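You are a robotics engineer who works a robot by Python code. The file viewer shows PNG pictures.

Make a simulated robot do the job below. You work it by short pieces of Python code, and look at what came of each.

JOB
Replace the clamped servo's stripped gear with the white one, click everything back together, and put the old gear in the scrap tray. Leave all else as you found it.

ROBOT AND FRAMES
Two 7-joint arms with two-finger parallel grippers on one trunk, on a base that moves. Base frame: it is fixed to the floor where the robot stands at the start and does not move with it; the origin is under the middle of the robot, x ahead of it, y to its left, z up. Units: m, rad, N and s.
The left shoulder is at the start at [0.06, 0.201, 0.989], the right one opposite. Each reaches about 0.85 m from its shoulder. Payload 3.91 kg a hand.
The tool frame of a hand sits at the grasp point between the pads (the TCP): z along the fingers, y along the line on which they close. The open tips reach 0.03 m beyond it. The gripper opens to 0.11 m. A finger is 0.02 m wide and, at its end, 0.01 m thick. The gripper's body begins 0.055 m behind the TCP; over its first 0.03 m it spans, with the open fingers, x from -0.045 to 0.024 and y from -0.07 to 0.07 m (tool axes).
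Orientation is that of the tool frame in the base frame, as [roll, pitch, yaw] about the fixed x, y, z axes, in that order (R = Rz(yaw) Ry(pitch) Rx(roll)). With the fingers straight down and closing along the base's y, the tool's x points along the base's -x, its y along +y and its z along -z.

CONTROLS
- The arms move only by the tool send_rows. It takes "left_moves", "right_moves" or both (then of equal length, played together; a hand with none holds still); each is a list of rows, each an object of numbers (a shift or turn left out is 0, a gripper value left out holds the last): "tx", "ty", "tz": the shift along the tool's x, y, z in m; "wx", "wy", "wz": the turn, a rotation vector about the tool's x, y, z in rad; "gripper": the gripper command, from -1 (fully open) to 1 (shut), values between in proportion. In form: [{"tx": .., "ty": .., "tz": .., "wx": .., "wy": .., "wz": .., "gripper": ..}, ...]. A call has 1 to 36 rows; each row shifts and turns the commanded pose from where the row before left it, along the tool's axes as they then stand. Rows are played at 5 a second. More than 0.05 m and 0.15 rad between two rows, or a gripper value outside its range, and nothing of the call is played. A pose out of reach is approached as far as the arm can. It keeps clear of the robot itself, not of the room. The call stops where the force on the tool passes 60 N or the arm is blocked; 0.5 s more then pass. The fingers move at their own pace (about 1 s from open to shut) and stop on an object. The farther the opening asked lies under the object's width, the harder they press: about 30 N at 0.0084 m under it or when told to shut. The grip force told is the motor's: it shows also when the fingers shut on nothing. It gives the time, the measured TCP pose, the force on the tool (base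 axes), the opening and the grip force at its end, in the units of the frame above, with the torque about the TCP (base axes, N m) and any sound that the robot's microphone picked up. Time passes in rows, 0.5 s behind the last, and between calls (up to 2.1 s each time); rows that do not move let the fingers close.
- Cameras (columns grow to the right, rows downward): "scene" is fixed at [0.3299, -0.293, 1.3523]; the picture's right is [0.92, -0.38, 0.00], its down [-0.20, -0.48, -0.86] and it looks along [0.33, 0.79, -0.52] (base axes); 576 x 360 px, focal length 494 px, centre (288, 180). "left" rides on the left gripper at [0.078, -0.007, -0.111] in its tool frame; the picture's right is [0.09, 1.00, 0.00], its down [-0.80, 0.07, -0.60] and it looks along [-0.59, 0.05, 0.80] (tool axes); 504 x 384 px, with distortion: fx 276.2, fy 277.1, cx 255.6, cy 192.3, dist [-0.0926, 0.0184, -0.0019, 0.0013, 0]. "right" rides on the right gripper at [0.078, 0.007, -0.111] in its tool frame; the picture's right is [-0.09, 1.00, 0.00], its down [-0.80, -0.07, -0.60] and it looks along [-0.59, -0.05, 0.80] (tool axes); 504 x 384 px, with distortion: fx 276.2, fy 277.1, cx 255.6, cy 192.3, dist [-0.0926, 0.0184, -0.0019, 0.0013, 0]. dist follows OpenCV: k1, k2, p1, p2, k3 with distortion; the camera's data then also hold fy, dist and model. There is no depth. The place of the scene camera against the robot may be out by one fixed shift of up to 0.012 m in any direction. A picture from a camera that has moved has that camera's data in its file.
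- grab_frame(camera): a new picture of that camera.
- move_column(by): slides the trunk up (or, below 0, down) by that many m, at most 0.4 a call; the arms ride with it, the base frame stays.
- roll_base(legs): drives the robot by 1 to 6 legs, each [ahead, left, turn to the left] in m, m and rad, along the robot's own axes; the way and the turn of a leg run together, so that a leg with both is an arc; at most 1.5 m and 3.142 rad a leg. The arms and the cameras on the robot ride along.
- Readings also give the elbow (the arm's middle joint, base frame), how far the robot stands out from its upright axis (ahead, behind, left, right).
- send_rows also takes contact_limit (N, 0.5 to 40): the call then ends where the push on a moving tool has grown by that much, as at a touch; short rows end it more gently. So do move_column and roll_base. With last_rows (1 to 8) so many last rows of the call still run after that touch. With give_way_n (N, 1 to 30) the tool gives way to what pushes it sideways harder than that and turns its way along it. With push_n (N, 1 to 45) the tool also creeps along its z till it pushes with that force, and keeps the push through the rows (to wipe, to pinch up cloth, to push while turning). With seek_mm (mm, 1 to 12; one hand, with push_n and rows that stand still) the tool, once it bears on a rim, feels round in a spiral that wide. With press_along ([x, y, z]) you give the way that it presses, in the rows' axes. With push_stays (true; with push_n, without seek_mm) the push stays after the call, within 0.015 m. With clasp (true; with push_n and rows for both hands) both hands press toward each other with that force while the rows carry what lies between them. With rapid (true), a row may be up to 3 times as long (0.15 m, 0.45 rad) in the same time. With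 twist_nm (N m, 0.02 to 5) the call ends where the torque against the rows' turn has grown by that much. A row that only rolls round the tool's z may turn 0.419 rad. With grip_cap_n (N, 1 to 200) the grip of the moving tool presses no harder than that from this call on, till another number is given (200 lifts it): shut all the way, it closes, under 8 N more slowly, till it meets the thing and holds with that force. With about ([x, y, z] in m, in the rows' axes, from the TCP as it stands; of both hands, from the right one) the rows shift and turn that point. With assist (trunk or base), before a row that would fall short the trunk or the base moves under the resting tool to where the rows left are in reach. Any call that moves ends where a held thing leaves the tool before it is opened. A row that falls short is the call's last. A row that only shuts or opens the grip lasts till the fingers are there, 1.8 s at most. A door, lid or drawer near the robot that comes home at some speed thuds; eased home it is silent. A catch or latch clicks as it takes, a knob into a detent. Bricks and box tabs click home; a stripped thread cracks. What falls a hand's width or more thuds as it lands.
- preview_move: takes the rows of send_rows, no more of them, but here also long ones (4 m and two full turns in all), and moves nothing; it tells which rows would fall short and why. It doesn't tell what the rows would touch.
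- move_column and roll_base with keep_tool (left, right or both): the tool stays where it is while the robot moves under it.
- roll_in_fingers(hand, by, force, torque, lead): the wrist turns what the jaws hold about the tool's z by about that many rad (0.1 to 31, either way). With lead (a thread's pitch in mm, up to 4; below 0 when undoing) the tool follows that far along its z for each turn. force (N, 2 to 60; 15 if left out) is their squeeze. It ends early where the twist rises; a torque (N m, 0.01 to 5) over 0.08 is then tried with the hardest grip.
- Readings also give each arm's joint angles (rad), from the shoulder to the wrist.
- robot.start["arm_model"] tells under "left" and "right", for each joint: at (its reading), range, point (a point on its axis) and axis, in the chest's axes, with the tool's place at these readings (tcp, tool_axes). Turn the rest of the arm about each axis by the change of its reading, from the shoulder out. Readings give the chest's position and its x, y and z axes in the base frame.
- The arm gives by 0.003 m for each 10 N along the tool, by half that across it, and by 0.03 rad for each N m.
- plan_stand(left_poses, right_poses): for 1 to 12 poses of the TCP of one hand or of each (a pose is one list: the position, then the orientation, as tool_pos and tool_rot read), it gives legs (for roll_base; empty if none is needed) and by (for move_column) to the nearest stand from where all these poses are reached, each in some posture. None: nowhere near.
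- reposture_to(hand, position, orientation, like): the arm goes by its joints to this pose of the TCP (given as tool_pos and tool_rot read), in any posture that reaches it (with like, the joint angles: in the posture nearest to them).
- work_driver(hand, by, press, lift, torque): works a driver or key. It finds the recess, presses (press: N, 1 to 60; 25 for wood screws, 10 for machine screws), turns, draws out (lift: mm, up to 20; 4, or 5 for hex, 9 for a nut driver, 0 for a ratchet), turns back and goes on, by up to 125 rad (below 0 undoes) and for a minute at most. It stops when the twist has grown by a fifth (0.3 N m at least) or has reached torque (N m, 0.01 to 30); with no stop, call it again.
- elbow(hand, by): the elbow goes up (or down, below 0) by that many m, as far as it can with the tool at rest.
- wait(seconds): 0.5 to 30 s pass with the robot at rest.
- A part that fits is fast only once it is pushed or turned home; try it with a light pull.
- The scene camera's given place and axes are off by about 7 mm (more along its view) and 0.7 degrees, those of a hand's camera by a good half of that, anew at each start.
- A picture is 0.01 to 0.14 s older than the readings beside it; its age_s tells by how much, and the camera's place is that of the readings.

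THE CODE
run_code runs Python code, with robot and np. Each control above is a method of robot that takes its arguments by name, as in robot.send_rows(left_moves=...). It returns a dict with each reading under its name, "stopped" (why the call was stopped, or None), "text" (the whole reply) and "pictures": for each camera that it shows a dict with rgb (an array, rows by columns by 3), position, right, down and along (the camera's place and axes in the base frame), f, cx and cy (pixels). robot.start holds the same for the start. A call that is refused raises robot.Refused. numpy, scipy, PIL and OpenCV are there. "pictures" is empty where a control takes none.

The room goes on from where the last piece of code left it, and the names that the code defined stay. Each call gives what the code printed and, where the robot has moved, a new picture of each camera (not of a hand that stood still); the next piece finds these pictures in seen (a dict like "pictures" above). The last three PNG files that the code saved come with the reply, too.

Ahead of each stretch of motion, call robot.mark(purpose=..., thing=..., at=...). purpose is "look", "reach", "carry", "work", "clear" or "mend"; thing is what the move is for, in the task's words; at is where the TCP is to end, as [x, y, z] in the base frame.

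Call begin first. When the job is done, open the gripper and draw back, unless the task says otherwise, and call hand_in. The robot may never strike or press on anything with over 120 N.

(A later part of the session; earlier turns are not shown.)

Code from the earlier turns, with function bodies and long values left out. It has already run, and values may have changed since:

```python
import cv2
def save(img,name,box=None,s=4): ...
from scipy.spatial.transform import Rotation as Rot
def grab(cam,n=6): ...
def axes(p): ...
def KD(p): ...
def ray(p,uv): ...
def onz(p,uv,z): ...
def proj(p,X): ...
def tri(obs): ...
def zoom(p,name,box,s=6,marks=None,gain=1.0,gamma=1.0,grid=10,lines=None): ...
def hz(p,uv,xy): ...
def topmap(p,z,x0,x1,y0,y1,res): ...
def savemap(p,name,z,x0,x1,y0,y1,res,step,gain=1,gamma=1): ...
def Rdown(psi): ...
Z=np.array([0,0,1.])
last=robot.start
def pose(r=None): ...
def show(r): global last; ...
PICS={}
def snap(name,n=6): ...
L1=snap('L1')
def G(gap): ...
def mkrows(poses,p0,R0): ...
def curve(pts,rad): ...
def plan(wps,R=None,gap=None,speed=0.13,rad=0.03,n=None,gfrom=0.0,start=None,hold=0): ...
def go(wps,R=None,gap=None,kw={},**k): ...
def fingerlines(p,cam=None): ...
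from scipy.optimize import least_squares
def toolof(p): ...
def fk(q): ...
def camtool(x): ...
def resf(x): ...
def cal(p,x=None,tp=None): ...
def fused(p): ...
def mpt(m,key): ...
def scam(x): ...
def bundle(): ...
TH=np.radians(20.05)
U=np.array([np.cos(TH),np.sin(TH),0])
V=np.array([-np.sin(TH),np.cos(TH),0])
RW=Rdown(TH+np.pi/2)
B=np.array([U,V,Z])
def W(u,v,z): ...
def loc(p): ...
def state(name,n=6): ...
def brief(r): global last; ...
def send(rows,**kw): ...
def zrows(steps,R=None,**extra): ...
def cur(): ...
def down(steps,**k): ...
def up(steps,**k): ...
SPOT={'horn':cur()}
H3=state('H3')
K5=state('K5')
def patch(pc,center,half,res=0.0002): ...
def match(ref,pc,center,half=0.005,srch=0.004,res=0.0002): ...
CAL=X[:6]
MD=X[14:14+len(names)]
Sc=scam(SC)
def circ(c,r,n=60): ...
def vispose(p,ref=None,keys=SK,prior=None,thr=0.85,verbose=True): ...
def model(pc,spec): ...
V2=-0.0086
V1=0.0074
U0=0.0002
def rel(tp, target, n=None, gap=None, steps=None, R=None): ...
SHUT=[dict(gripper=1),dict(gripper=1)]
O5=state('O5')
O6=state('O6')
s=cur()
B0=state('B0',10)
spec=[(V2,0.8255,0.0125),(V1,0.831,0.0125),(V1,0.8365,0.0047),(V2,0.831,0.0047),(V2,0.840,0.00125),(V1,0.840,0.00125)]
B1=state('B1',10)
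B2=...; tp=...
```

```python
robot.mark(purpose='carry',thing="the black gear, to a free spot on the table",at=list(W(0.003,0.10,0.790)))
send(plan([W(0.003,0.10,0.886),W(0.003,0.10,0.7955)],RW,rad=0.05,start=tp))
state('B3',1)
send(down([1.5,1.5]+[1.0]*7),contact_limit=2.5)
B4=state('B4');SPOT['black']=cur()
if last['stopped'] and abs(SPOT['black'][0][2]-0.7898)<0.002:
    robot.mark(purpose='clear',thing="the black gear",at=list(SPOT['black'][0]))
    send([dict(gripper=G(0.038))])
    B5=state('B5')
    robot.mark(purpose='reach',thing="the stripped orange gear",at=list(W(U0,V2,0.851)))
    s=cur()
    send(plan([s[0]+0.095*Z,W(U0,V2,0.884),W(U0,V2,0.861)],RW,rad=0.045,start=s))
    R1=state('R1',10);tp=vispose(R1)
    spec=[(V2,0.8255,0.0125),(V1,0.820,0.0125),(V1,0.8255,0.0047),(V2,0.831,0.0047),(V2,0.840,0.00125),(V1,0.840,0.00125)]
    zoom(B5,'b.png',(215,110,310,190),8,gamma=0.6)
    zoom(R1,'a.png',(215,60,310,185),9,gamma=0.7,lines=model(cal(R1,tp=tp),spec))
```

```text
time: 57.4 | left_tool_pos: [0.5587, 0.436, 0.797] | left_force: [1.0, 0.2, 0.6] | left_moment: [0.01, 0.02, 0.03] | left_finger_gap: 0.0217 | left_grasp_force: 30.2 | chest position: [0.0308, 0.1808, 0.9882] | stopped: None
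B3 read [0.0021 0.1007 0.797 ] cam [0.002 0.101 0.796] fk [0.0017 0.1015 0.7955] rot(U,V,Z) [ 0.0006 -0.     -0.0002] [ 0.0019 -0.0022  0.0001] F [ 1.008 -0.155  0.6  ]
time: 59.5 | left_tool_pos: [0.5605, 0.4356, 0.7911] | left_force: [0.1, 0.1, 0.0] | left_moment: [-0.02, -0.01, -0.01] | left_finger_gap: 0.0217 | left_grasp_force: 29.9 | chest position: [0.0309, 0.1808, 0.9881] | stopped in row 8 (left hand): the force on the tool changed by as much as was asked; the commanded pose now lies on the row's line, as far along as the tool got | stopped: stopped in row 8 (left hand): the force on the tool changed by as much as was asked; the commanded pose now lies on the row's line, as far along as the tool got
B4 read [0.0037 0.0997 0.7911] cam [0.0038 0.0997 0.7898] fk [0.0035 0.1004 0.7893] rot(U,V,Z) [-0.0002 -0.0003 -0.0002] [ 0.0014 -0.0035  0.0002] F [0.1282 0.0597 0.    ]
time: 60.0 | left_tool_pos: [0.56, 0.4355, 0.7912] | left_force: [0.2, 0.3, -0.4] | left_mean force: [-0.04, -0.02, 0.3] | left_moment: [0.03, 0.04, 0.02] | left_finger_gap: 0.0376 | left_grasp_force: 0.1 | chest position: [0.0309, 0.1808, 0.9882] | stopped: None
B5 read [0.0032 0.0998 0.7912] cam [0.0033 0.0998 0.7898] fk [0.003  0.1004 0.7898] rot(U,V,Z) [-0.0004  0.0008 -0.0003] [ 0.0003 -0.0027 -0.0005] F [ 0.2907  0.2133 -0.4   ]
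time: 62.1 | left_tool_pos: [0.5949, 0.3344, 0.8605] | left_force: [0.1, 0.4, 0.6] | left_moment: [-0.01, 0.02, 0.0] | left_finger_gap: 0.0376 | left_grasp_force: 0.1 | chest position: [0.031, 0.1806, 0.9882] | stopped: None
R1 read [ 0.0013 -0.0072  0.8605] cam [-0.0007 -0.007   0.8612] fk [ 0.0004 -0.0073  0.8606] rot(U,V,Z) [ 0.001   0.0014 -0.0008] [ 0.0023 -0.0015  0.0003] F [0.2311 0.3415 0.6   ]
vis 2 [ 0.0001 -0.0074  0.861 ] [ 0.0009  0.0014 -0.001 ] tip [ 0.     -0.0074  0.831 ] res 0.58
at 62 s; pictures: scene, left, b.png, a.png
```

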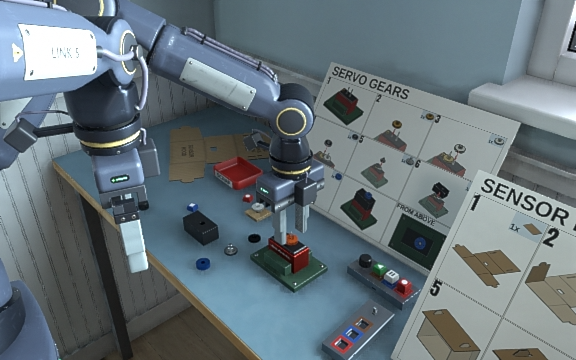

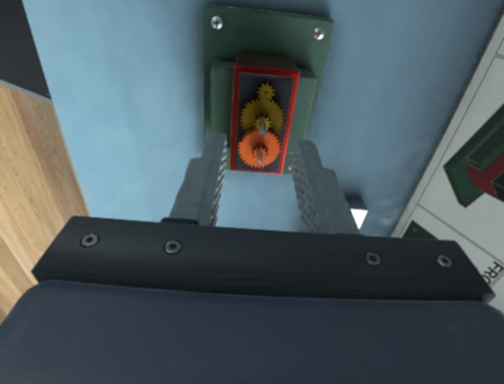

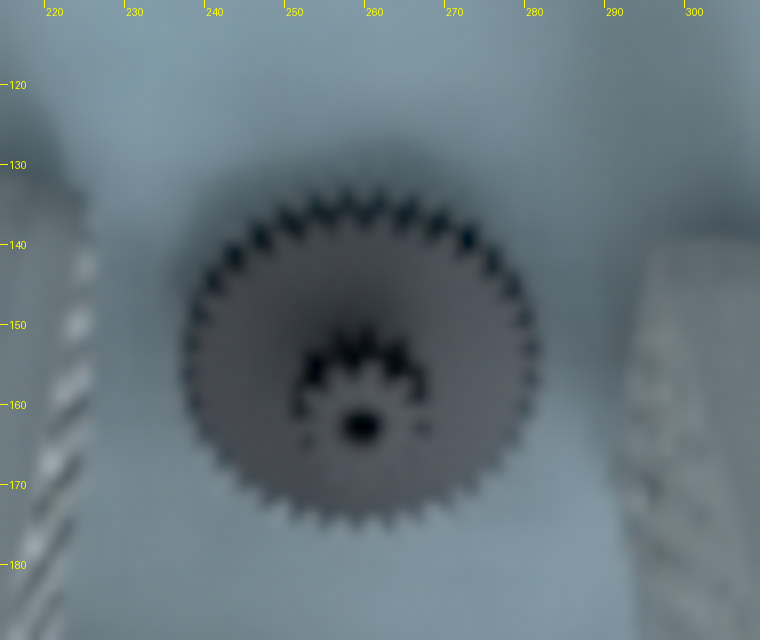

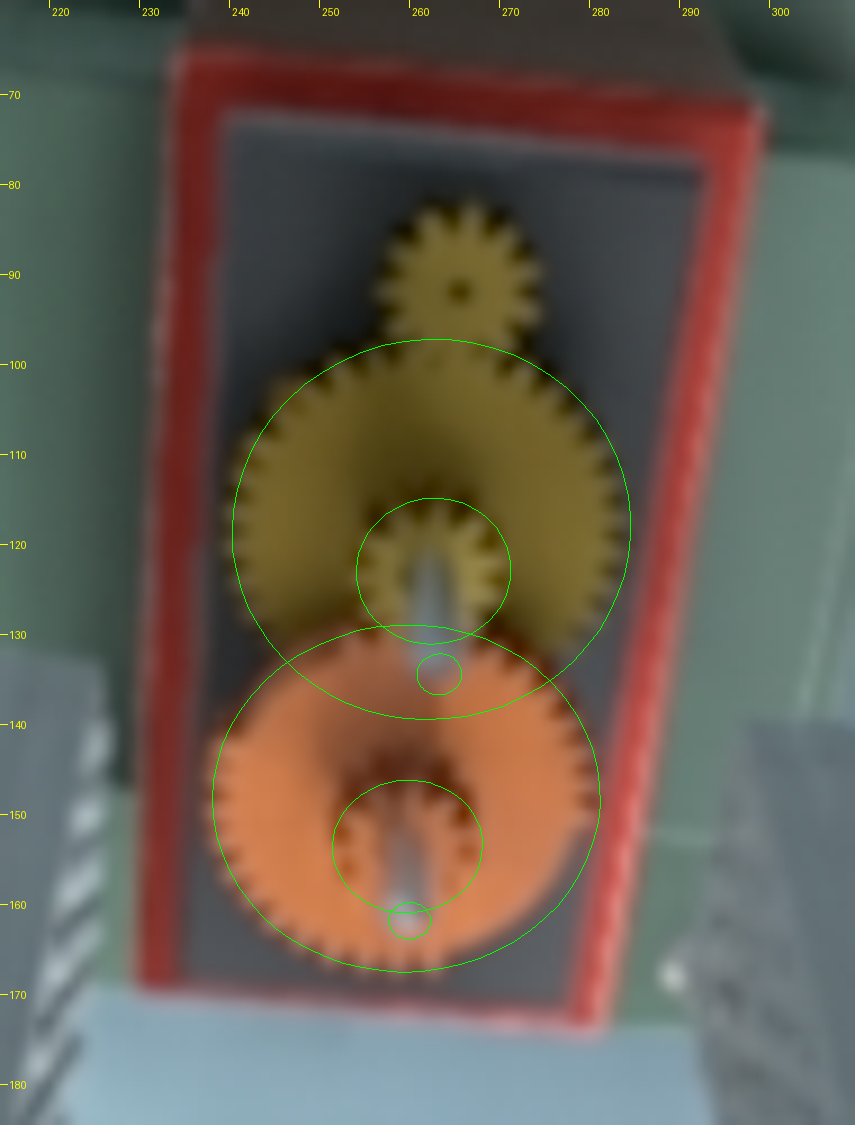

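```python
send(rel(tp,W(U0,V2,0.8510),3,R=RW)+SHUT,contact_limit=15)
R2=state('R2',10);tp=vispose(R2)
zoom(R2,'a.png',(215,70,310,190),7,gamma=0.7)
if last['stopped'] is None and 0.018<last['left_finger_gap']<0.026 and np.linalg.norm(last['left_force'])<5:
    robot.mark(purpose='work',thing="pull the stripped gear off its pin",at=list(W(U0,V2,0.883)))
    send(rel(tp,tp[0]+0.032*Z,steps=[1,2,3,3,3,4,4,5,4,3]),contact_limit=25)
    R3=state('R3',10);tp=vispose(R3)
    zoom(R3,'b.png',(215,60,310,190),7,gamma=0.7)
    zoom(grab('scene'),'c.png',(262,205,318,265),14,gamma=.7,grid=5)
print('tray',[loc(tri([(Sc,a),(cal(L1),b)])[0]) for a,b in [((214.5,166),(319,202)),((236.5,182),(255,212))]])
print([loc(onz(Sc,u,0.782)) for u in [(214,166),(238,157),(263,171.5),(237,182)]])
kc=cal(K5,tp=fused(K5))
print('white hole',[ (loc(x),e) for x,e in [tri([(kc,(455.6,220.6)),(Sc,(257.3,203.8)),(cal(L1),(184.5,215.5))])]])
print('stand',[loc(onz(kc,u,0.760)) for u in [(421.5,167.5),(473,172),(397.5,214)]],loc(hz(kc,(426,174.5),onz(kc,(421.5,167.5),0.76))))
```

```text
time: 64.0 | left_tool_pos: [0.5957, 0.3336, 0.8504] | left_force: [0.4, 0.4, 0.5] | left_mean force: [-0.37, 0.15, -0.04] | left_moment: [-0.02, 0.02, -0.02] | left_finger_gap: 0.0218 | left_grasp_force: 29.9 | chest position: [0.0309, 0.1805, 0.9882] | stopped: None
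R2 read [ 0.0018 -0.0082  0.8504] cam [ 0.0027 -0.009   0.8507] fk [ 0.0014 -0.009   0.8506] rot(U,V,Z) [0.001  0.0008 0.0073] [ 0.002  -0.0027  0.0102] F [0.5129 0.2386 0.5   ]
vis 2 [ 0.0005 -0.009   0.8503] [0.0009 0.0013 0.0074] tip [ 0.0005 -0.009   0.8203] res 2.05
time: 66.3 | left_tool_pos: [0.5948, 0.332, 0.8816] | left_force: [-0.3, 0.3, -0.1] | left_moment: [-0.01, 0.02, -0.01] | left_finger_gap: 0.0218 | left_grasp_force: 29.7 | chest position: [0.0309, 0.1805, 0.9882] | stopped: None
R3 read [ 0.0004 -0.0094  0.8816] cam [-0.0002 -0.0105  0.8823] fk [ 0.0009 -0.0093  0.8815] rot(U,V,Z) [0.0005 0.002  0.0062] [ 0.0006 -0.0019  0.0099] F [-0.179   0.3847 -0.1   ]
vis 2 [ 0.     -0.0092  0.881 ] [0.0005 0.0022 0.0061] tip [-0.     -0.0091  0.851 ] res 1.43
tray [array([0.093 , 0.3567, 0.7783]), array([0.0858, 0.2626, 0.7798])]
[array([0.091 , 0.3537, 0.782 ]), array([0.159 , 0.3503, 0.782 ]), array([0.1586, 0.2562, 0.782 ]), array([0.0867, 0.2602, 0.782 ])]
white hole [(array([0.061 , 0.1597, 0.7845]), [array([ 1.8, -1.7]), array([-0.4,  0.4]), array([-0.9,  0.7])])]
stand [array([0.0392, 0.1795, 0.76  ]), array([0.0766, 0.1799, 0.76  ]), array([0.0393, 0.1405, 0.76  ])] [0.0388 0.1789 0.7672]
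at 66 s; pictures: scene, left, a.png, b.png, c.png
```

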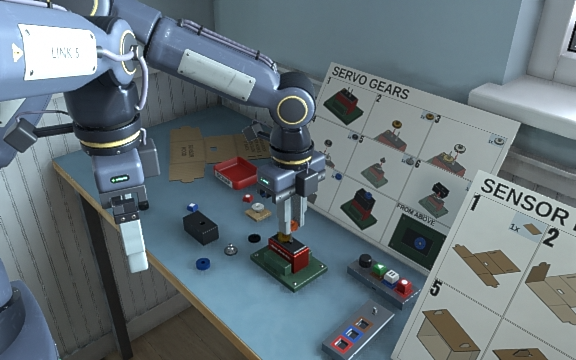

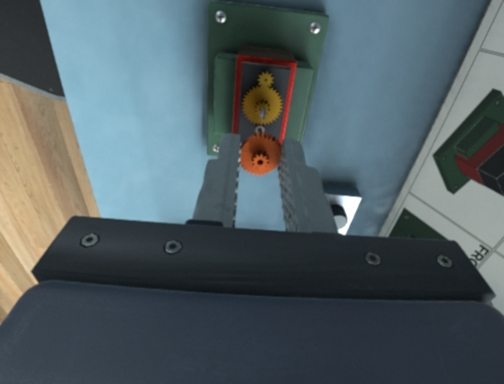

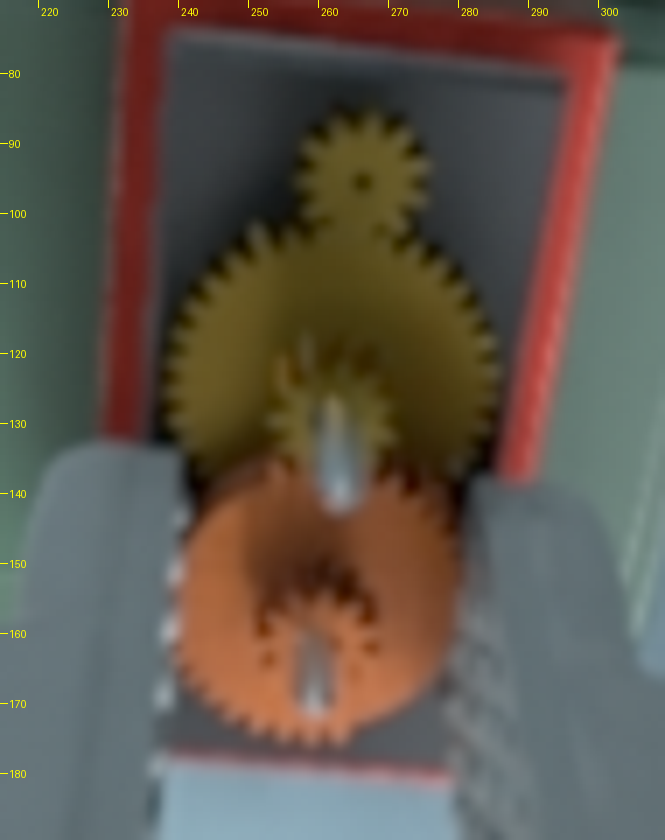

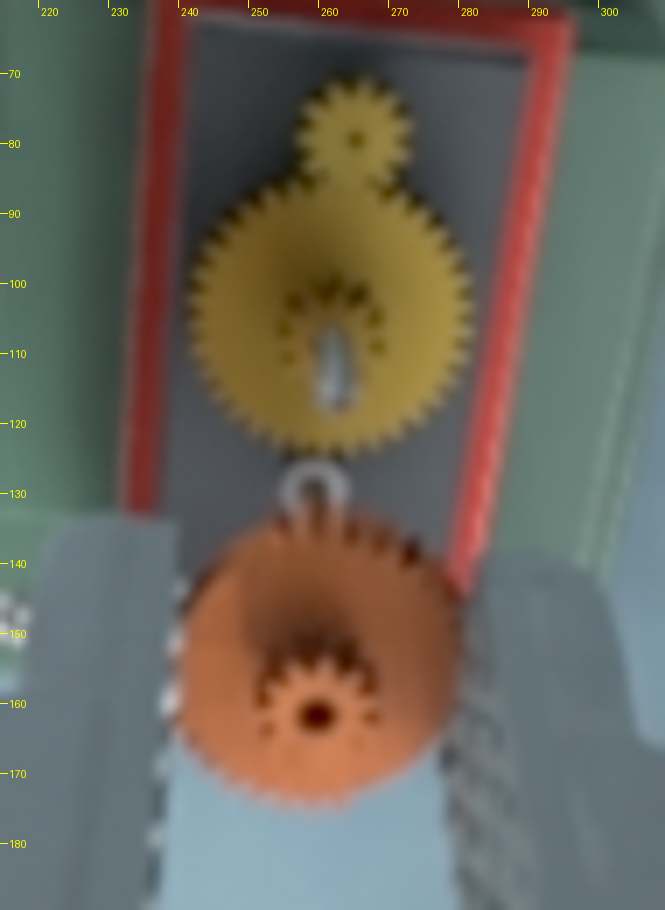

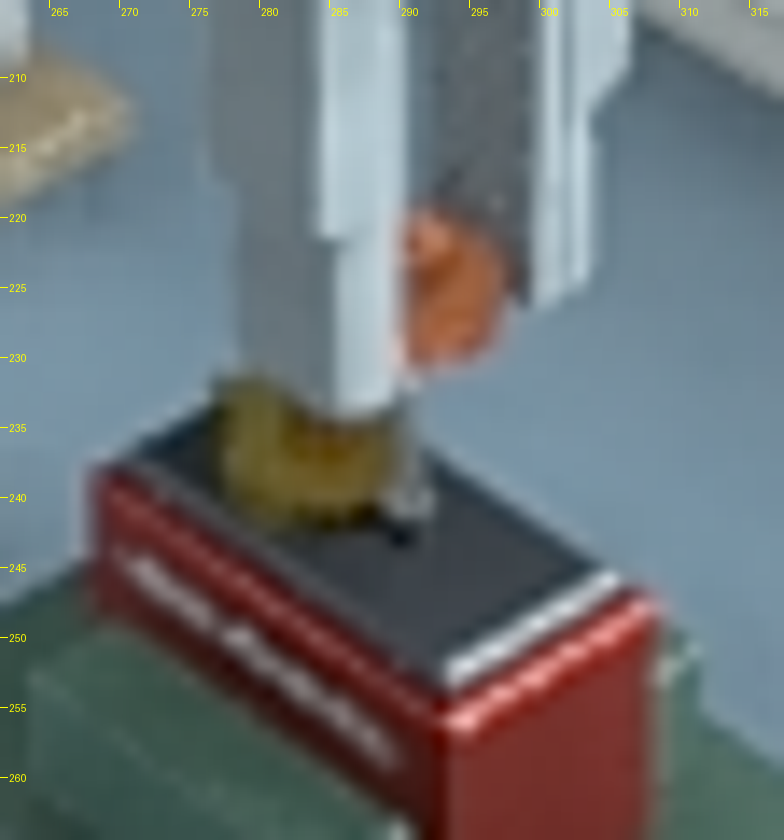

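```python
b0=loc(onz(Sc,(280.5,188.5),0.76));o,d=ray(Sc,(331.5,62));tt=(b0[1]-loc(o)[1])/(d@V);b1=loc(o+tt*d);print('board edge',b0,b1)
rows=plan([W(0.120,0.305,0.890),W(0.120,0.305,0.815)],RW,rad=0.055,start=tp,speed=0.16)
pv=robot.preview_move(left_moves=rows)['text'];print(pv)
if 'every row' in pv and b1[0]>b0[0]+0.05 and b0[1]<0.23:
    robot.mark(purpose='carry',thing="the old gear, to the scrap tray",at=list(W(0.120,0.305,0.793)))
    send(rows)
    T0=state('T0')
    zoom(T0,'a.png',(170,20,360,235),4,gamma=0.8,lines=[proj(cal(T0,tp=cur()),np.array([W(0.12+a,0.305+b,0.78) for a,b in [(-.028,-.01),(.028,-.01),(.028,.01),(-.028,.01),(-.028,-.01)]]))])
```

```text
board edge [0.1624 0.2007 0.76  ] [0.3137 0.2007 1.0176]
every row is in reach
time: 70.2 | left_tool_pos: [0.6008, 0.6675, 0.818] | left_force: [0.2, 1.0, -0.4] | left_moment: [0.02, 0.01, -0.01] | left_finger_gap: 0.0218 | left_grasp_force: 30.1 | chest position: [0.0314, 0.1812, 0.9889] | stopped: None
T0 read [0.121  0.3037 0.818 ] cam [0.1242 0.3042 0.8185] fk [0.1224 0.3038 0.8179] rot(U,V,Z) [ 0.004  -0.0021 -0.0016] [ 0.0061 -0.005   0.0012] F [ 0.5307  0.8708 -0.4   ]
at 70 s; pictures: scene, left, a.png
```

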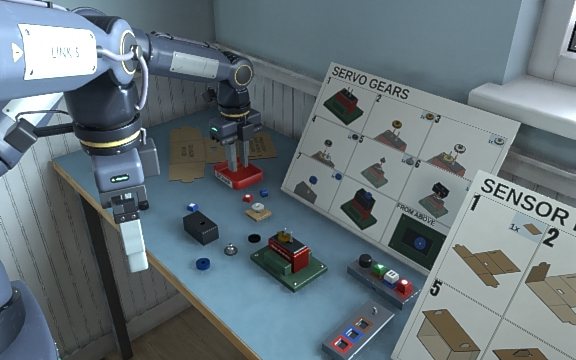

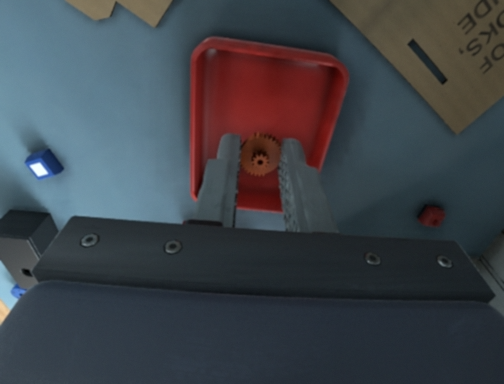

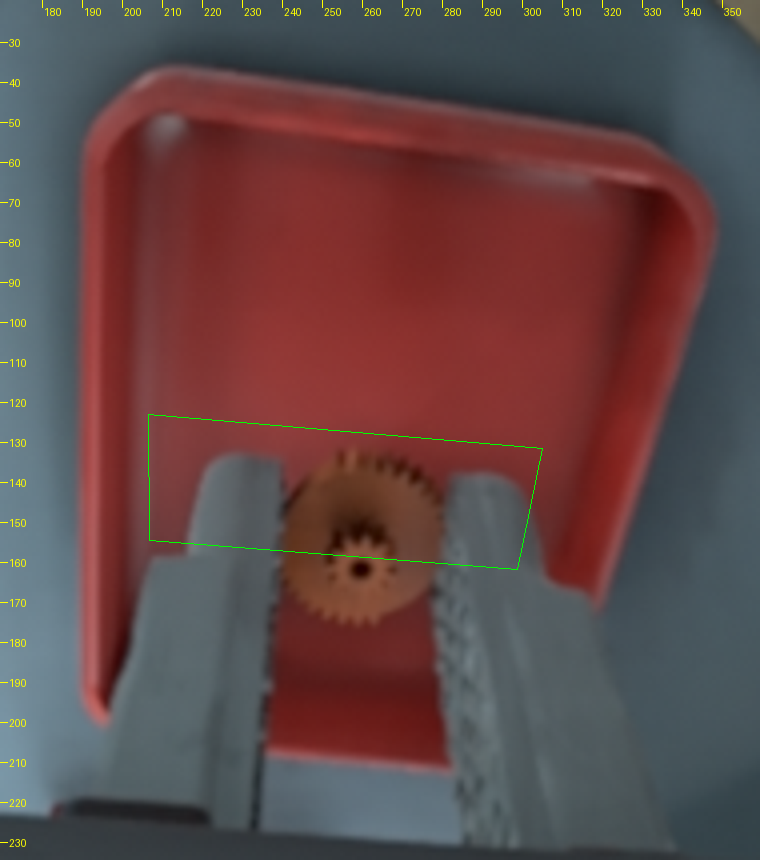

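```python
send(down([3,5,5,4,3,2]+[1.0]*9),contact_limit=2.5)
T1=state('T1')
robot.mark(purpose='clear',thing="the old gear in the scrap tray",at=list(cur()[0]))
send([dict(gripper=G(0.033))])
T2=state('T2')
robot.mark(purpose='reach',thing="the white gear",at=list(W(0.0585,0.160,0.806)))
s=cur()
send(plan([s[0]+0.052*Z,W(0.0585,0.160,0.845),W(0.0585,0.160,0.821)],RW,0.040,rad=0.028,start=s,gfrom=0.45))
N0=state('N0',10);tp=cur()
zoom(N0,'a.png',(205,85,320,190),9,gamma=0.9)
S5=grab('scene');zoom(S5,'c.png',(205,145,295,230),11,gamma=.8)
```

```text
time: 72.8 | left_tool_pos: [0.602, 0.6689, 0.7937] | left_force: [0.1, 0.2, 1.2] | left_moment: [0.02, 0.02, -0.05] | left_finger_gap: 0.0218 | left_grasp_force: 29.7 | chest position: [0.0314, 0.1812, 0.9889] | stopped in row 10 (left hand): the force on the tool changed by as much as was asked; the commanded pose now lies on the row's line, as far along as the tool got | stopped: stopped in row 10 (left hand): the force on the tool changed by as much as was asked; the commanded pose now lies on the row's line, as far along as the tool got
T1 read [0.1226 0.3046 0.7937] cam [0.1222 0.3033 0.7936] fk [0.1225 0.3042 0.7947] rot(U,V,Z) [ 0.0041 -0.0015 -0.0011] [ 0.0051 -0.0048 -0.    ] F [0.1625 0.1536 1.2   ]
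time: 73.5 | left_tool_pos: [0.6014, 0.6692, 0.7942] | left_force: [0.7, 0.3, 0.6] | left_mean force: [0.44, -0.01, 0.88] | left_moment: [-0.02, 0.04, 0.04] | left_finger_gap: 0.0327 | left_grasp_force: 0.1 | chest position: [0.0314, 0.1812, 0.9889] | stopped: None
T2 read [0.1222 0.3051 0.7942] cam [0.1228 0.3051 0.7944] fk [0.1215 0.3053 0.7942] rot(U,V,Z) [-0.0014 -0.0008 -0.0011] [ 0.0017 -0.004  -0.0003] F [0.7604 0.0418 0.6   ]
time: 75.9 | left_tool_pos: [0.592, 0.5113, 0.8204] | left_force: [0.3, 0.2, 0.2] | left_moment: [-0.01, -0.01, 0.01] | left_finger_gap: 0.0395 | left_grasp_force: 0.0 | chest position: [0.0314, 0.1809, 0.9889] | stopped: None
N0 read [0.0592 0.16   0.8204] cam [0.0579 0.159  0.8204] fk [0.0582 0.1595 0.8204] rot(U,V,Z) [-0.0002 -0.0011 -0.0007] [ 0.0013 -0.0064 -0.0009] F [0.3504 0.085  0.2   ]
at 76 s; pictures: scene, left, a.png, c.png
```

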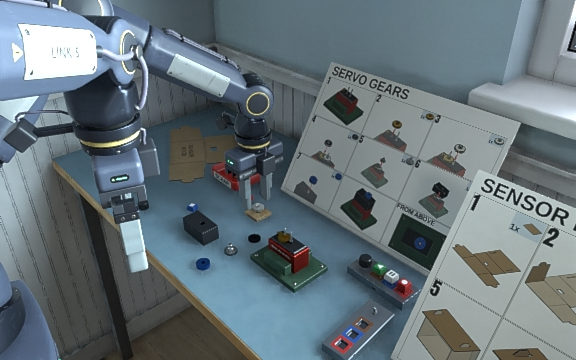

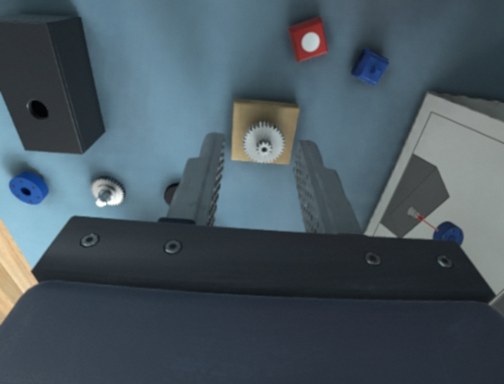

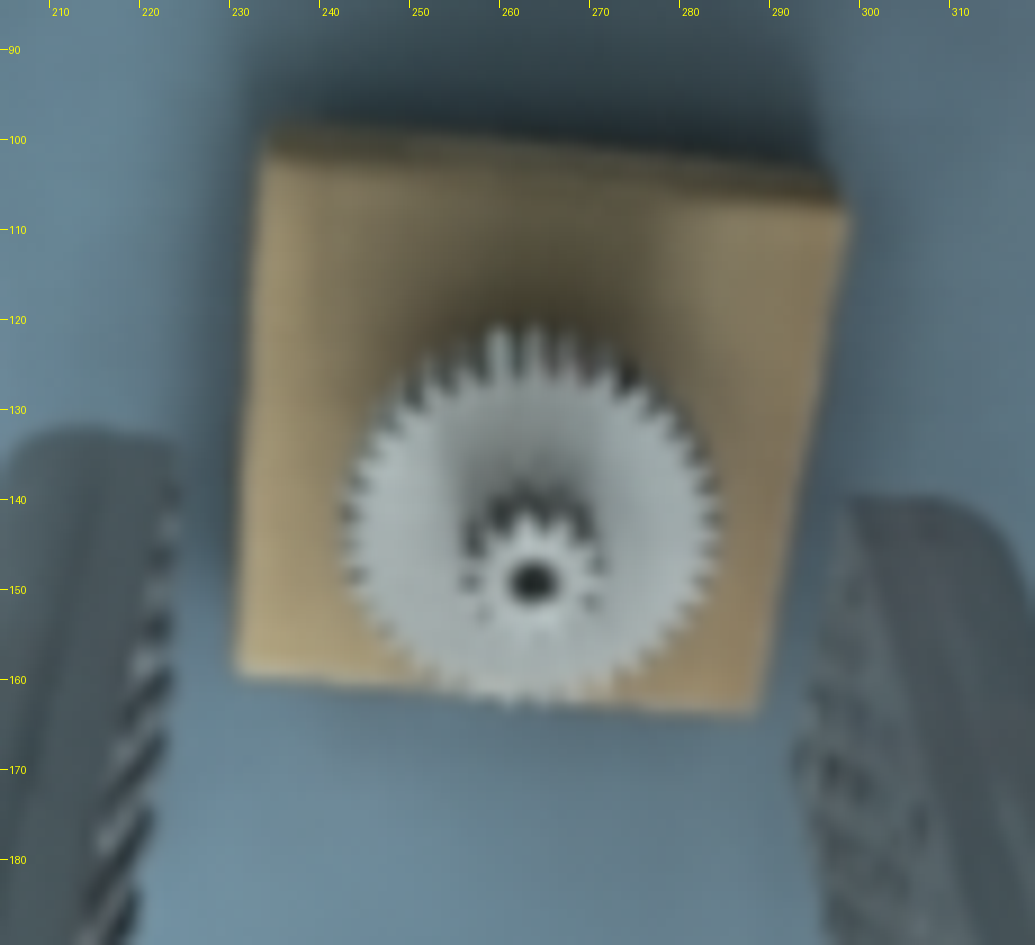

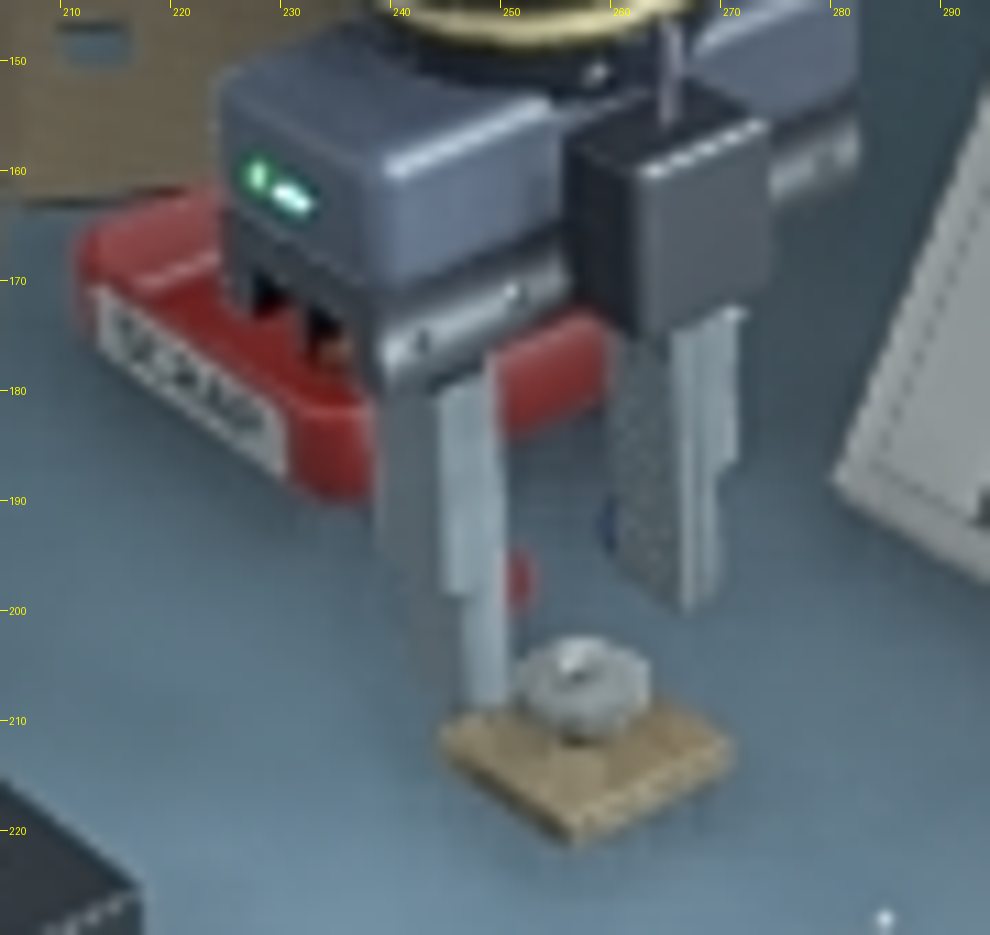

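```python
def darkc(p,uv,r=4):
    g=p['rgb'].mean(2);u,v=uv
    for it in range(4):
        yy,xx=np.mgrid[0:g.shape[0],0:g.shape[1]];m=(xx-u)**2+(yy-v)**2<=r*r
        lo=g[m].min();hi=np.percentile(g[m],85);w=np.clip((lo+0.65*(hi-lo))-g,0,None)*m
        u,v=(w*xx).sum()/w.sum(),(w*yy).sum()/w.sum()
    return np.array([u,v])
hN=darkc(N0,(263.8,149.3));hK=darkc(K5,(455.6,220.6),3.3);hO=darkc(R3,(259.8,161.7));hB=darkc(B2,(259.6,163));print(hN,hK,hO,hB,darkc(B5,(259.6,163)))
nc=cal(N0,tp=tp)
Xw,e=tri([(nc,hN),(kc,hK)]);print(loc(Xw),e)
for a,b in [((233.3,102.3),(426,174.5)),((299,108),(480.5,179)),((230.3,159.7),(401.5,221.3))]:
    x,e=tri([(nc,a),(kc,b)]);print(loc(x),e)
ct=camtool(CAL)
print('orange in hand',onz(ct,hO,0.0195),'black',onz(ct,hB,0.0197))
print('grey/horn from N0',loc(tri([(nc,(28,190.5)),(cal(H3,tp=fused(H3)),(259.4,161.2))])[0]))
zoom(N0,'a.png',(225,105,305,175),12,lines=[proj(nc,circ(Xw-0.0055*Z,0.0123)),proj(nc,circ(Xw-0.0105*Z,0.0123)),proj(nc,circ(Xw,0.0046))])
zoom(K5,'b.png',(415,180,485,240),12,lines=[proj(kc,circ(Xw-0.0055*Z,0.0123)),proj(kc,circ(Xw-0.0105*Z,0.0123)),proj(kc,circ(Xw,0.0046))])
```

```text
[263.7929 149.2707] [455.6063 220.6178] [259.8563 161.787 ] [259.6511 163.1005] [259.7334 162.8427]
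[0.0614 0.1576 0.7837] [array([-0.,  0.]), array([ 0., -0.])]
[0.0413 0.1772 0.7641] [array([-0.,  0.]), array([ 0., -0.])]
[0.0815 0.1772 0.7635] [array([ 0., -0.]), array([-0.,  0.])]
[0.0413 0.1379 0.7649] [array([ 0.1, -0.2]), array([-0.1,  0.2])]
orange in hand [-0.0003 -0.      0.0195] black [-0.0013 -0.      0.0197]
grey/horn from N0 [-0.1155  0.0979  0.766 ]
at 76 s; pictures: a.png, b.png
```

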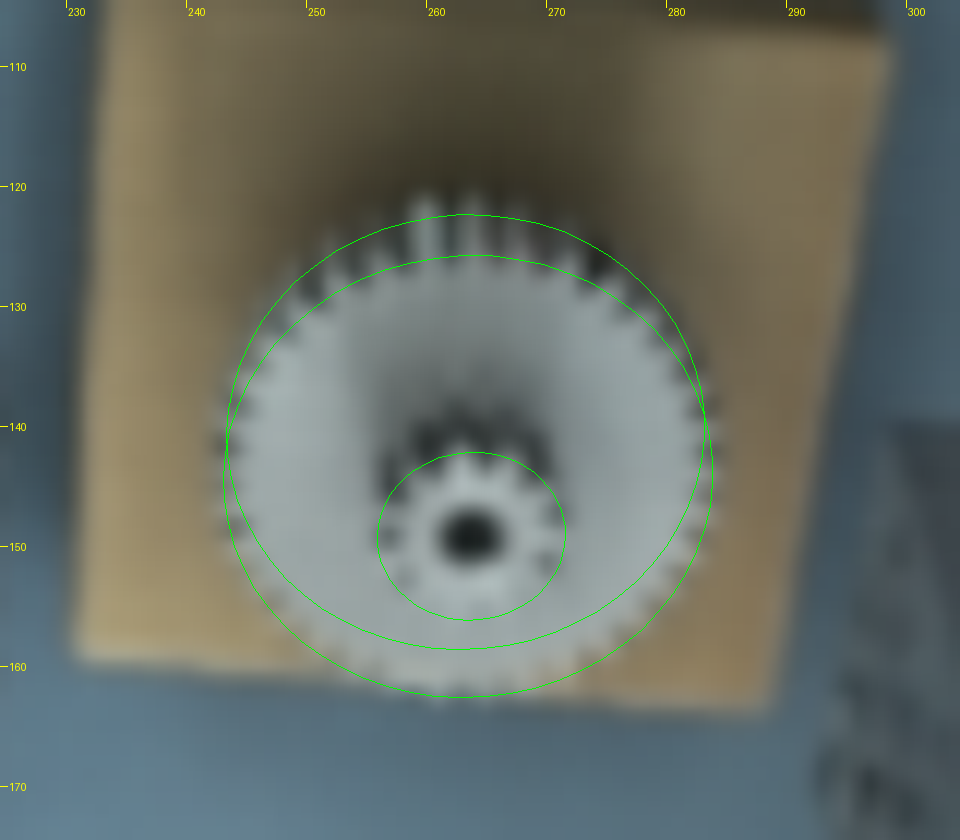

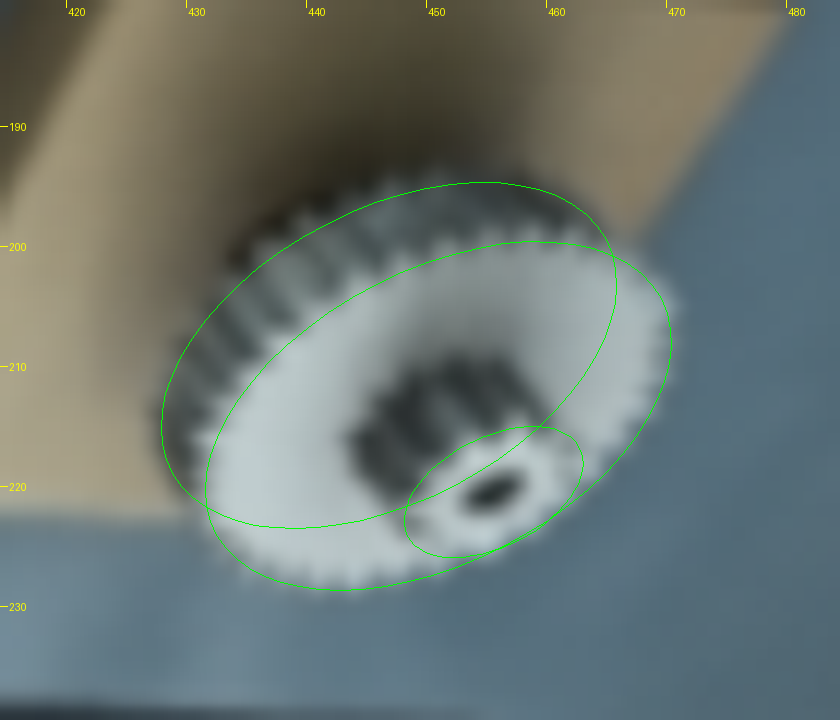

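```python
from scipy.ndimage import map_coordinates
def ring(pc,c,r,ch=None,n=720):
    t=np.linspace(0,2*np.pi,n,endpoint=False)
    uv=proj(pc,c+r*(np.cos(t)[:,None]*U+np.sin(t)[:,None]*V))
    g=pc['rgb'].mean(2) if ch is None else pc['rgb']@np.array(ch,float)
    return t,map_coordinates(g,[uv[:,1],uv[:,0]],order=3)
def phase(pc,c,r,Ns,ch=None,sign=1,arc=None):
    t,g=ring(pc,c,r,ch)
    from scipy.ndimage import gaussian_filter1d
    g=sign*(g-gaussian_filter1d(g,720/Ns[0]*0.6,mode='wrap'))
    if arc: g=g*(((np.degrees(t)-arc[0])%360)<arc[1])
    out=[(N,round(float(abs(np.mean(g*np.exp(1j*N*t)))),2),round(float(np.degrees(np.angle(np.mean(g*np.exp(1j*N*t))))/N),1)) for N in Ns]
    return sorted(out,key=lambda a:-a[1])[:3]
Xw=onz(nc,hN,0.7865);print(loc(Xw))
print('white big',phase(nc,Xw-0.0055*Z,0.0119,range(30,42)),'pinion',phase(nc,Xw,0.0041,range(9,15)))
rc=cal(R3,tp=R3['vis']);Xo=onz(rc,hO,R3['vis'][0][2]-0.0195)
print('orange big',phase(rc,Xo-0.0055*Z,0.0119,range(30,42),ch=(1,0,-0.3)),'pinion',phase(rc,Xo,0.0041,range(9,15)))
r1=cal(R1,tp=R1['vis'])
print('orange big',phase(r1,W(U0,V2,0.8255),0.0119,range(30,42),ch=(1,0,-0.3)),'pinion',phase(r1,W(U0,V2,0.831),0.0041,range(9,15)))
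print('brass big',phase(rc,W(U0,V1,0.820),0.0119,range(30,42)),'pinion',phase(r1,W(U0,V1,0.8255),0.0041,range(9,15)))
bc=cal(B5,tp=fused(B5));Xb=onz(bc,darkc(B5,(259.6,163)),0.7705)
print('black big',phase(bc,Xb-0.0055*Z,0.0119,range(30,42),sign=-1,arc=(200,140)),'pinion',phase(bc,Xb,0.0041,range(9,15)))
ims=[patch(p,c,0.015,0.00007) for p,c in [(nc,Xw-0.0055*Z),(rc,Xo-0.0055*Z),(bc,Xb-0.0055*Z)]]
im=np.ascontiguousarray(np.hstack(ims))
n=ims[0].shape[0]
for i in range(3): cv2.circle(im,(n*i+n//2,n//2),int(0.0125/0.00007),(0,255,0),1)
save(im,'a.png',None,1)
```

```text
[0.0612 0.1591 0.7865]
white big [(33, 5.98, -3.6), (34, 2.98, -0.6), (35, 0.9, 2.8)] pinion [(11, 7.04, 5.4), (10, 4.51, -3.6), (12, 1.69, 14.2)]
orange big [(33, 1.03, 2.0), (31, 0.99, -1.9), (30, 0.51, 5.1)] pinion [(11, 5.67, -11.3), (10, 4.11, 14.2), (12, 1.91, -2.0)]
orange big [(33, 3.15, 1.6), (31, 1.42, -1.3), (35, 1.19, 4.1)] pinion [(10, 5.1, 15.5), (11, 2.22, -9.5), (9, 1.69, -17.6)]
brass big [(31, 2.56, -3.0), (32, 2.39, -1.1), (34, 1.79, -1.1)] pinion [(10, 4.77, 17.2), (11, 2.28, -11.7), (9, 2.0, 16.8)]
black big [(32, 1.68, 4.6), (31, 1.42, -4.0), (33, 1.29, 1.8)] pinion [(11, 2.69, -11.4), (10, 1.69, 14.3), (12, 0.78, -4.2)]
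at 76 s; pictures: a.png
```

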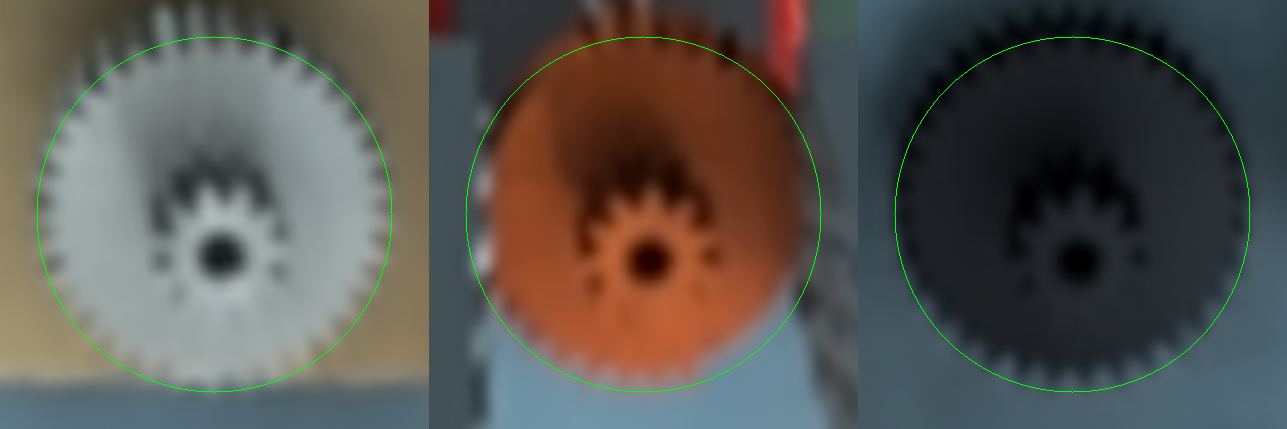

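```python
RN=Rdown(TH+np.pi/2+np.radians(16.4))
tgt=np.array([Xw[0],Xw[1],0.8059])
send(rel(tp,tgt,4,R=RN)+SHUT,contact_limit=15)
N1=state('N1',10);tp=cur()
h=darkc(N1,(259.8,161.7));print(h,onz(ct,h,0.0195))
zoom(N1,'a.png',(215,100,310,190),8,gamma=0.9)
if last['stopped'] is None and 0.019<last['left_finger_gap']<0.026 and np.linalg.norm(last['left_force'])<6:
    robot.mark(purpose='carry',thing="the white gear, onto the servo's free pin",at=list(W(U0,V2,0.8505)))
    send(rel(tp,tp[0]+0.018*Z,steps=[1.5,3,4,5,4.5]),contact_limit=20)
    N2=state('N2',10);tp=cur()
    h=darkc(N2,(259.8,161.7));print(h,onz(ct,h,0.0195))
    zoom(N2,'b.png',(215,100,310,190),8,gamma=0.9)
    zoom(grab('scene'),'c.png',(225,165,295,230),11,gamma=.8)
```

```text
time: 78.0 | left_tool_pos: [0.5938, 0.51, 0.8054] | left_force: [0.6, -0.5, -0.3] | left_mean force: [-0.04, 0.11, -0.03] | left_moment: [0.01, 0.01, -0.01] | left_finger_gap: 0.0225 | left_grasp_force: 29.5 | chest position: [0.0314, 0.1808, 0.9889] | stopped: None
N1 read [0.0605 0.1582 0.8054] cam [0.0602 0.1589 0.8037] fk [0.0605 0.1583 0.8052] rot(U,V,Z) [ 0.0015 -0.0003  0.2863] [ 0.0009 -0.0033  0.2876] F [ 0.3922 -0.6754 -0.3   ]
[259.8399 161.62  ] [-0.0002 -0.0001  0.0195]
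time: 79.4 | left_tool_pos: [0.5935, 0.5096, 0.8239] | left_force: [-0.4, 0.0, 0.0] | left_moment: [-0.03, 0.01, -0.02] | left_finger_gap: 0.0225 | left_grasp_force: 29.9 | chest position: [0.0313, 0.1808, 0.9889] | stopped: None
N2 read [0.06   0.1579 0.8239] cam [0.0606 0.158  0.8225] fk [0.0602 0.1593 0.8233] rot(U,V,Z) [0.0002 0.0006 0.2863] [ 0.0023 -0.0021  0.2885] F [-0.3758  0.1371  0.    ]
[259.8378 161.6138] [-0.0002 -0.0001  0.0195]
at 79 s; pictures: scene, left, a.png, b.png, c.png
```

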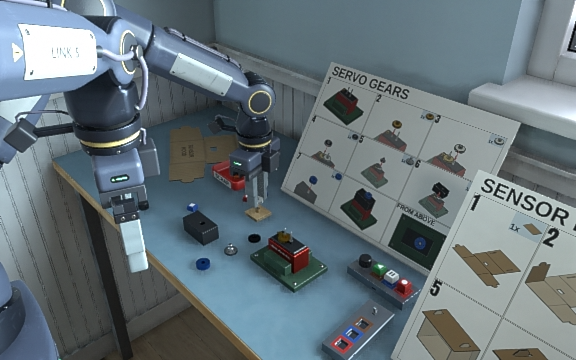

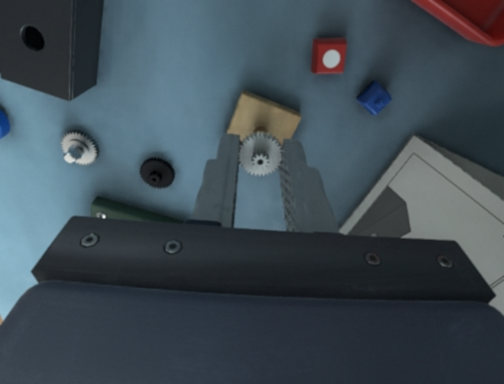

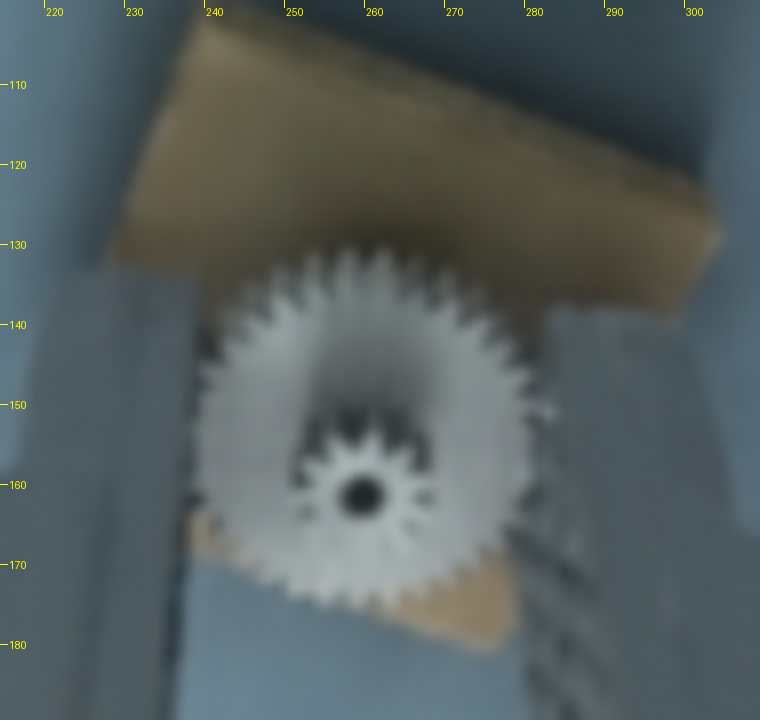

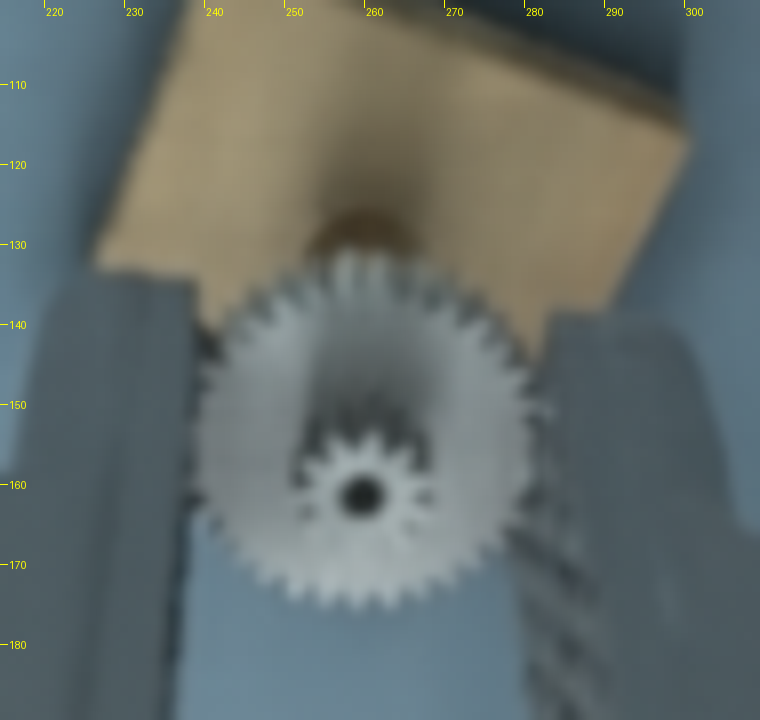

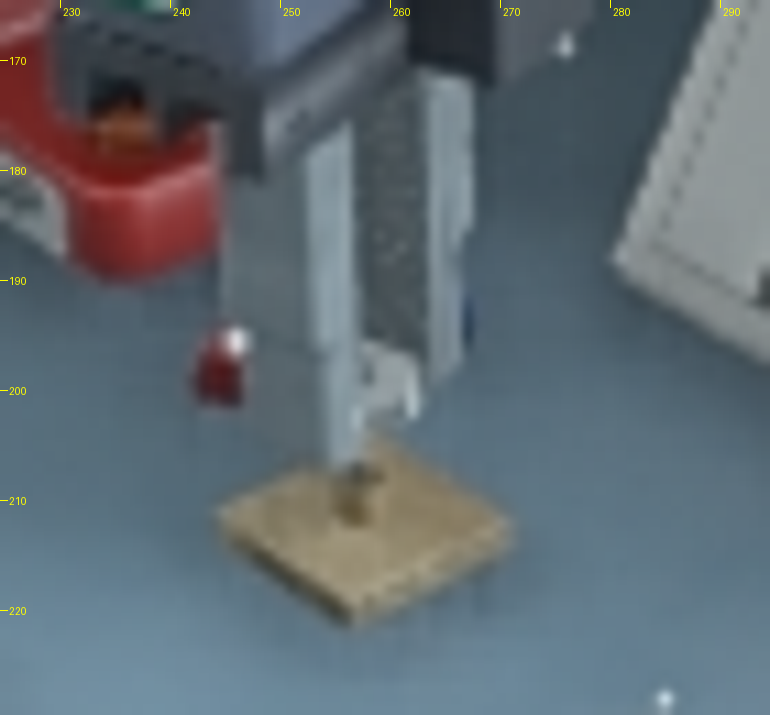

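```python
REF2=cal(R1,tp=R1['vis'])
mp=onz(REF2,darkc(R1,(265.6,92),2.5),0.8203);print(loc(mp))
FEAT=[(mpt(MD,('s',-1,1)),.005),(mpt(MD,('s',1,1)),.005),(mpt(MD,('b',-1,1))+0.001*(U-V),.004),(mpt(MD,('b',1,1))-0.001*(U+V),.004),(mp+0.001*V,.005)]
def prior_of(p):
    t,R=fused(p);return t,R
def vis2(p,prior=None,feats=None,ref=None,thr=0.8,verbose=True):
    ref=ref or REF2;t0,R0=prior or p.get('prior') or cur();p['prior']=(t0,R0);obs=[];scs=[]
    pc=cal(p,tp=(t0,R0))
    for P,h in feats or FEAT:
        uv,sc=match(ref,pc,P,h,0.003);scs.append(round(sc,2))
        if sc>thr and uv[1]>6: obs.append((P,uv))
    def res(e):
        pc=cal(p,tp=(t0+e[:3],Rot.from_rotvec(e[3:]).as_matrix()@R0))
        return np.r_[np.ravel([(proj(pc,P)[0]-uv)/0.2 for P,uv in obs]),e[:3]/0.0006,e[3:]/0.0012]
    o=least_squares(res,np.zeros(6),x_scale=.002,loss='soft_l1');e=o.x
    t,R=t0+e[:3],Rot.from_rotvec(e[3:]).as_matrix()@R0
    if verbose: print('vis2',scs,'tcp',loc(t),'rot',B@Rot.from_matrix(R@RW.T).as_rotvec(),'tip mm',np.round(1000*loc(t+0.03*R[:,2]),2),'res',np.abs(o.fun).max().round(2))
    p['vis2']=(t,R);return t,R
for n_ in ('R2','R3','B1','O2'):
    print(n_,end=' ');vis2(PICS[n_],prior_of(PICS[n_]))
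s=cur()
send(plan([np.r_[s[0][:2],0.890],W(0.0003,-0.009,0.890),W(0.0003,-0.009,0.8765)],RW,rad=0.05,start=s))
N3=state('N3',10);tp=vis2(N3)
zoom(N3,'a.png',(215,60,310,190),7,gamma=0.8)
zoom(grab('scene'),'c.png',(262,205,318,265),14,gamma=.7,grid=5)
```

```text
[0.0002 0.0229 0.8203]
R2 vis2 [0.99, 0.99, 0.94, 0.98, 0.94] tcp [ 0.0005 -0.009   0.8496] rot [0.0006 0.001  0.0076] tip mm [  0.46  -9.   819.58] res 2.46
R3 vis2 [0.99, 0.99, 0.84, 0.95, 0.97] tcp [ 0.0001 -0.009   0.8794] rot [-0.0002  0.0023  0.0064] tip mm [  0.08  -9.05 849.37] res 4.27
B1 vis2 [0.99, 0.99, 0.73, 0.84, 0.64] tcp [-0.0002  0.0078  0.8561] rot [ 0.0011 -0.0032 -0.0008] tip mm [ -0.11   7.84 826.11] res 2.65
O2 vis2 [0.99, 0.99, 0.94, 0.98, 0.65] tcp [-0.0001 -0.0091  0.8614] rot [ 0.0022 -0.0056  0.0002] tip mm [  0.11  -9.02 831.37] res 1.95
time: 82.3 | left_tool_pos: [0.5933, 0.3332, 0.8761] | left_force: [0.3, -0.1, 0.3] | left_moment: [0.01, -0.01, 0.02] | left_finger_gap: 0.0225 | left_grasp_force: 29.6 | chest position: [0.0304, 0.1817, 0.99] | stopped: None
N3 read [-0.0006 -0.0078  0.8761] cam [-0.0011 -0.0091  0.8756] fk [-0.     -0.0078  0.8759] rot(U,V,Z) [-0.0023 -0.0014 -0.0014] [-0.0003 -0.0052  0.0015] F [ 0.2475 -0.1968  0.3   ]
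vis2 [0.99, 0.99, 0.91, 0.97, 0.96] tcp [-0.0008 -0.0086  0.8755] rot [-0.0031 -0.0014 -0.0014] tip mm [ -0.71  -8.67 845.49] res 1.83
at 82 s; pictures: scene, left, a.png, c.png
```

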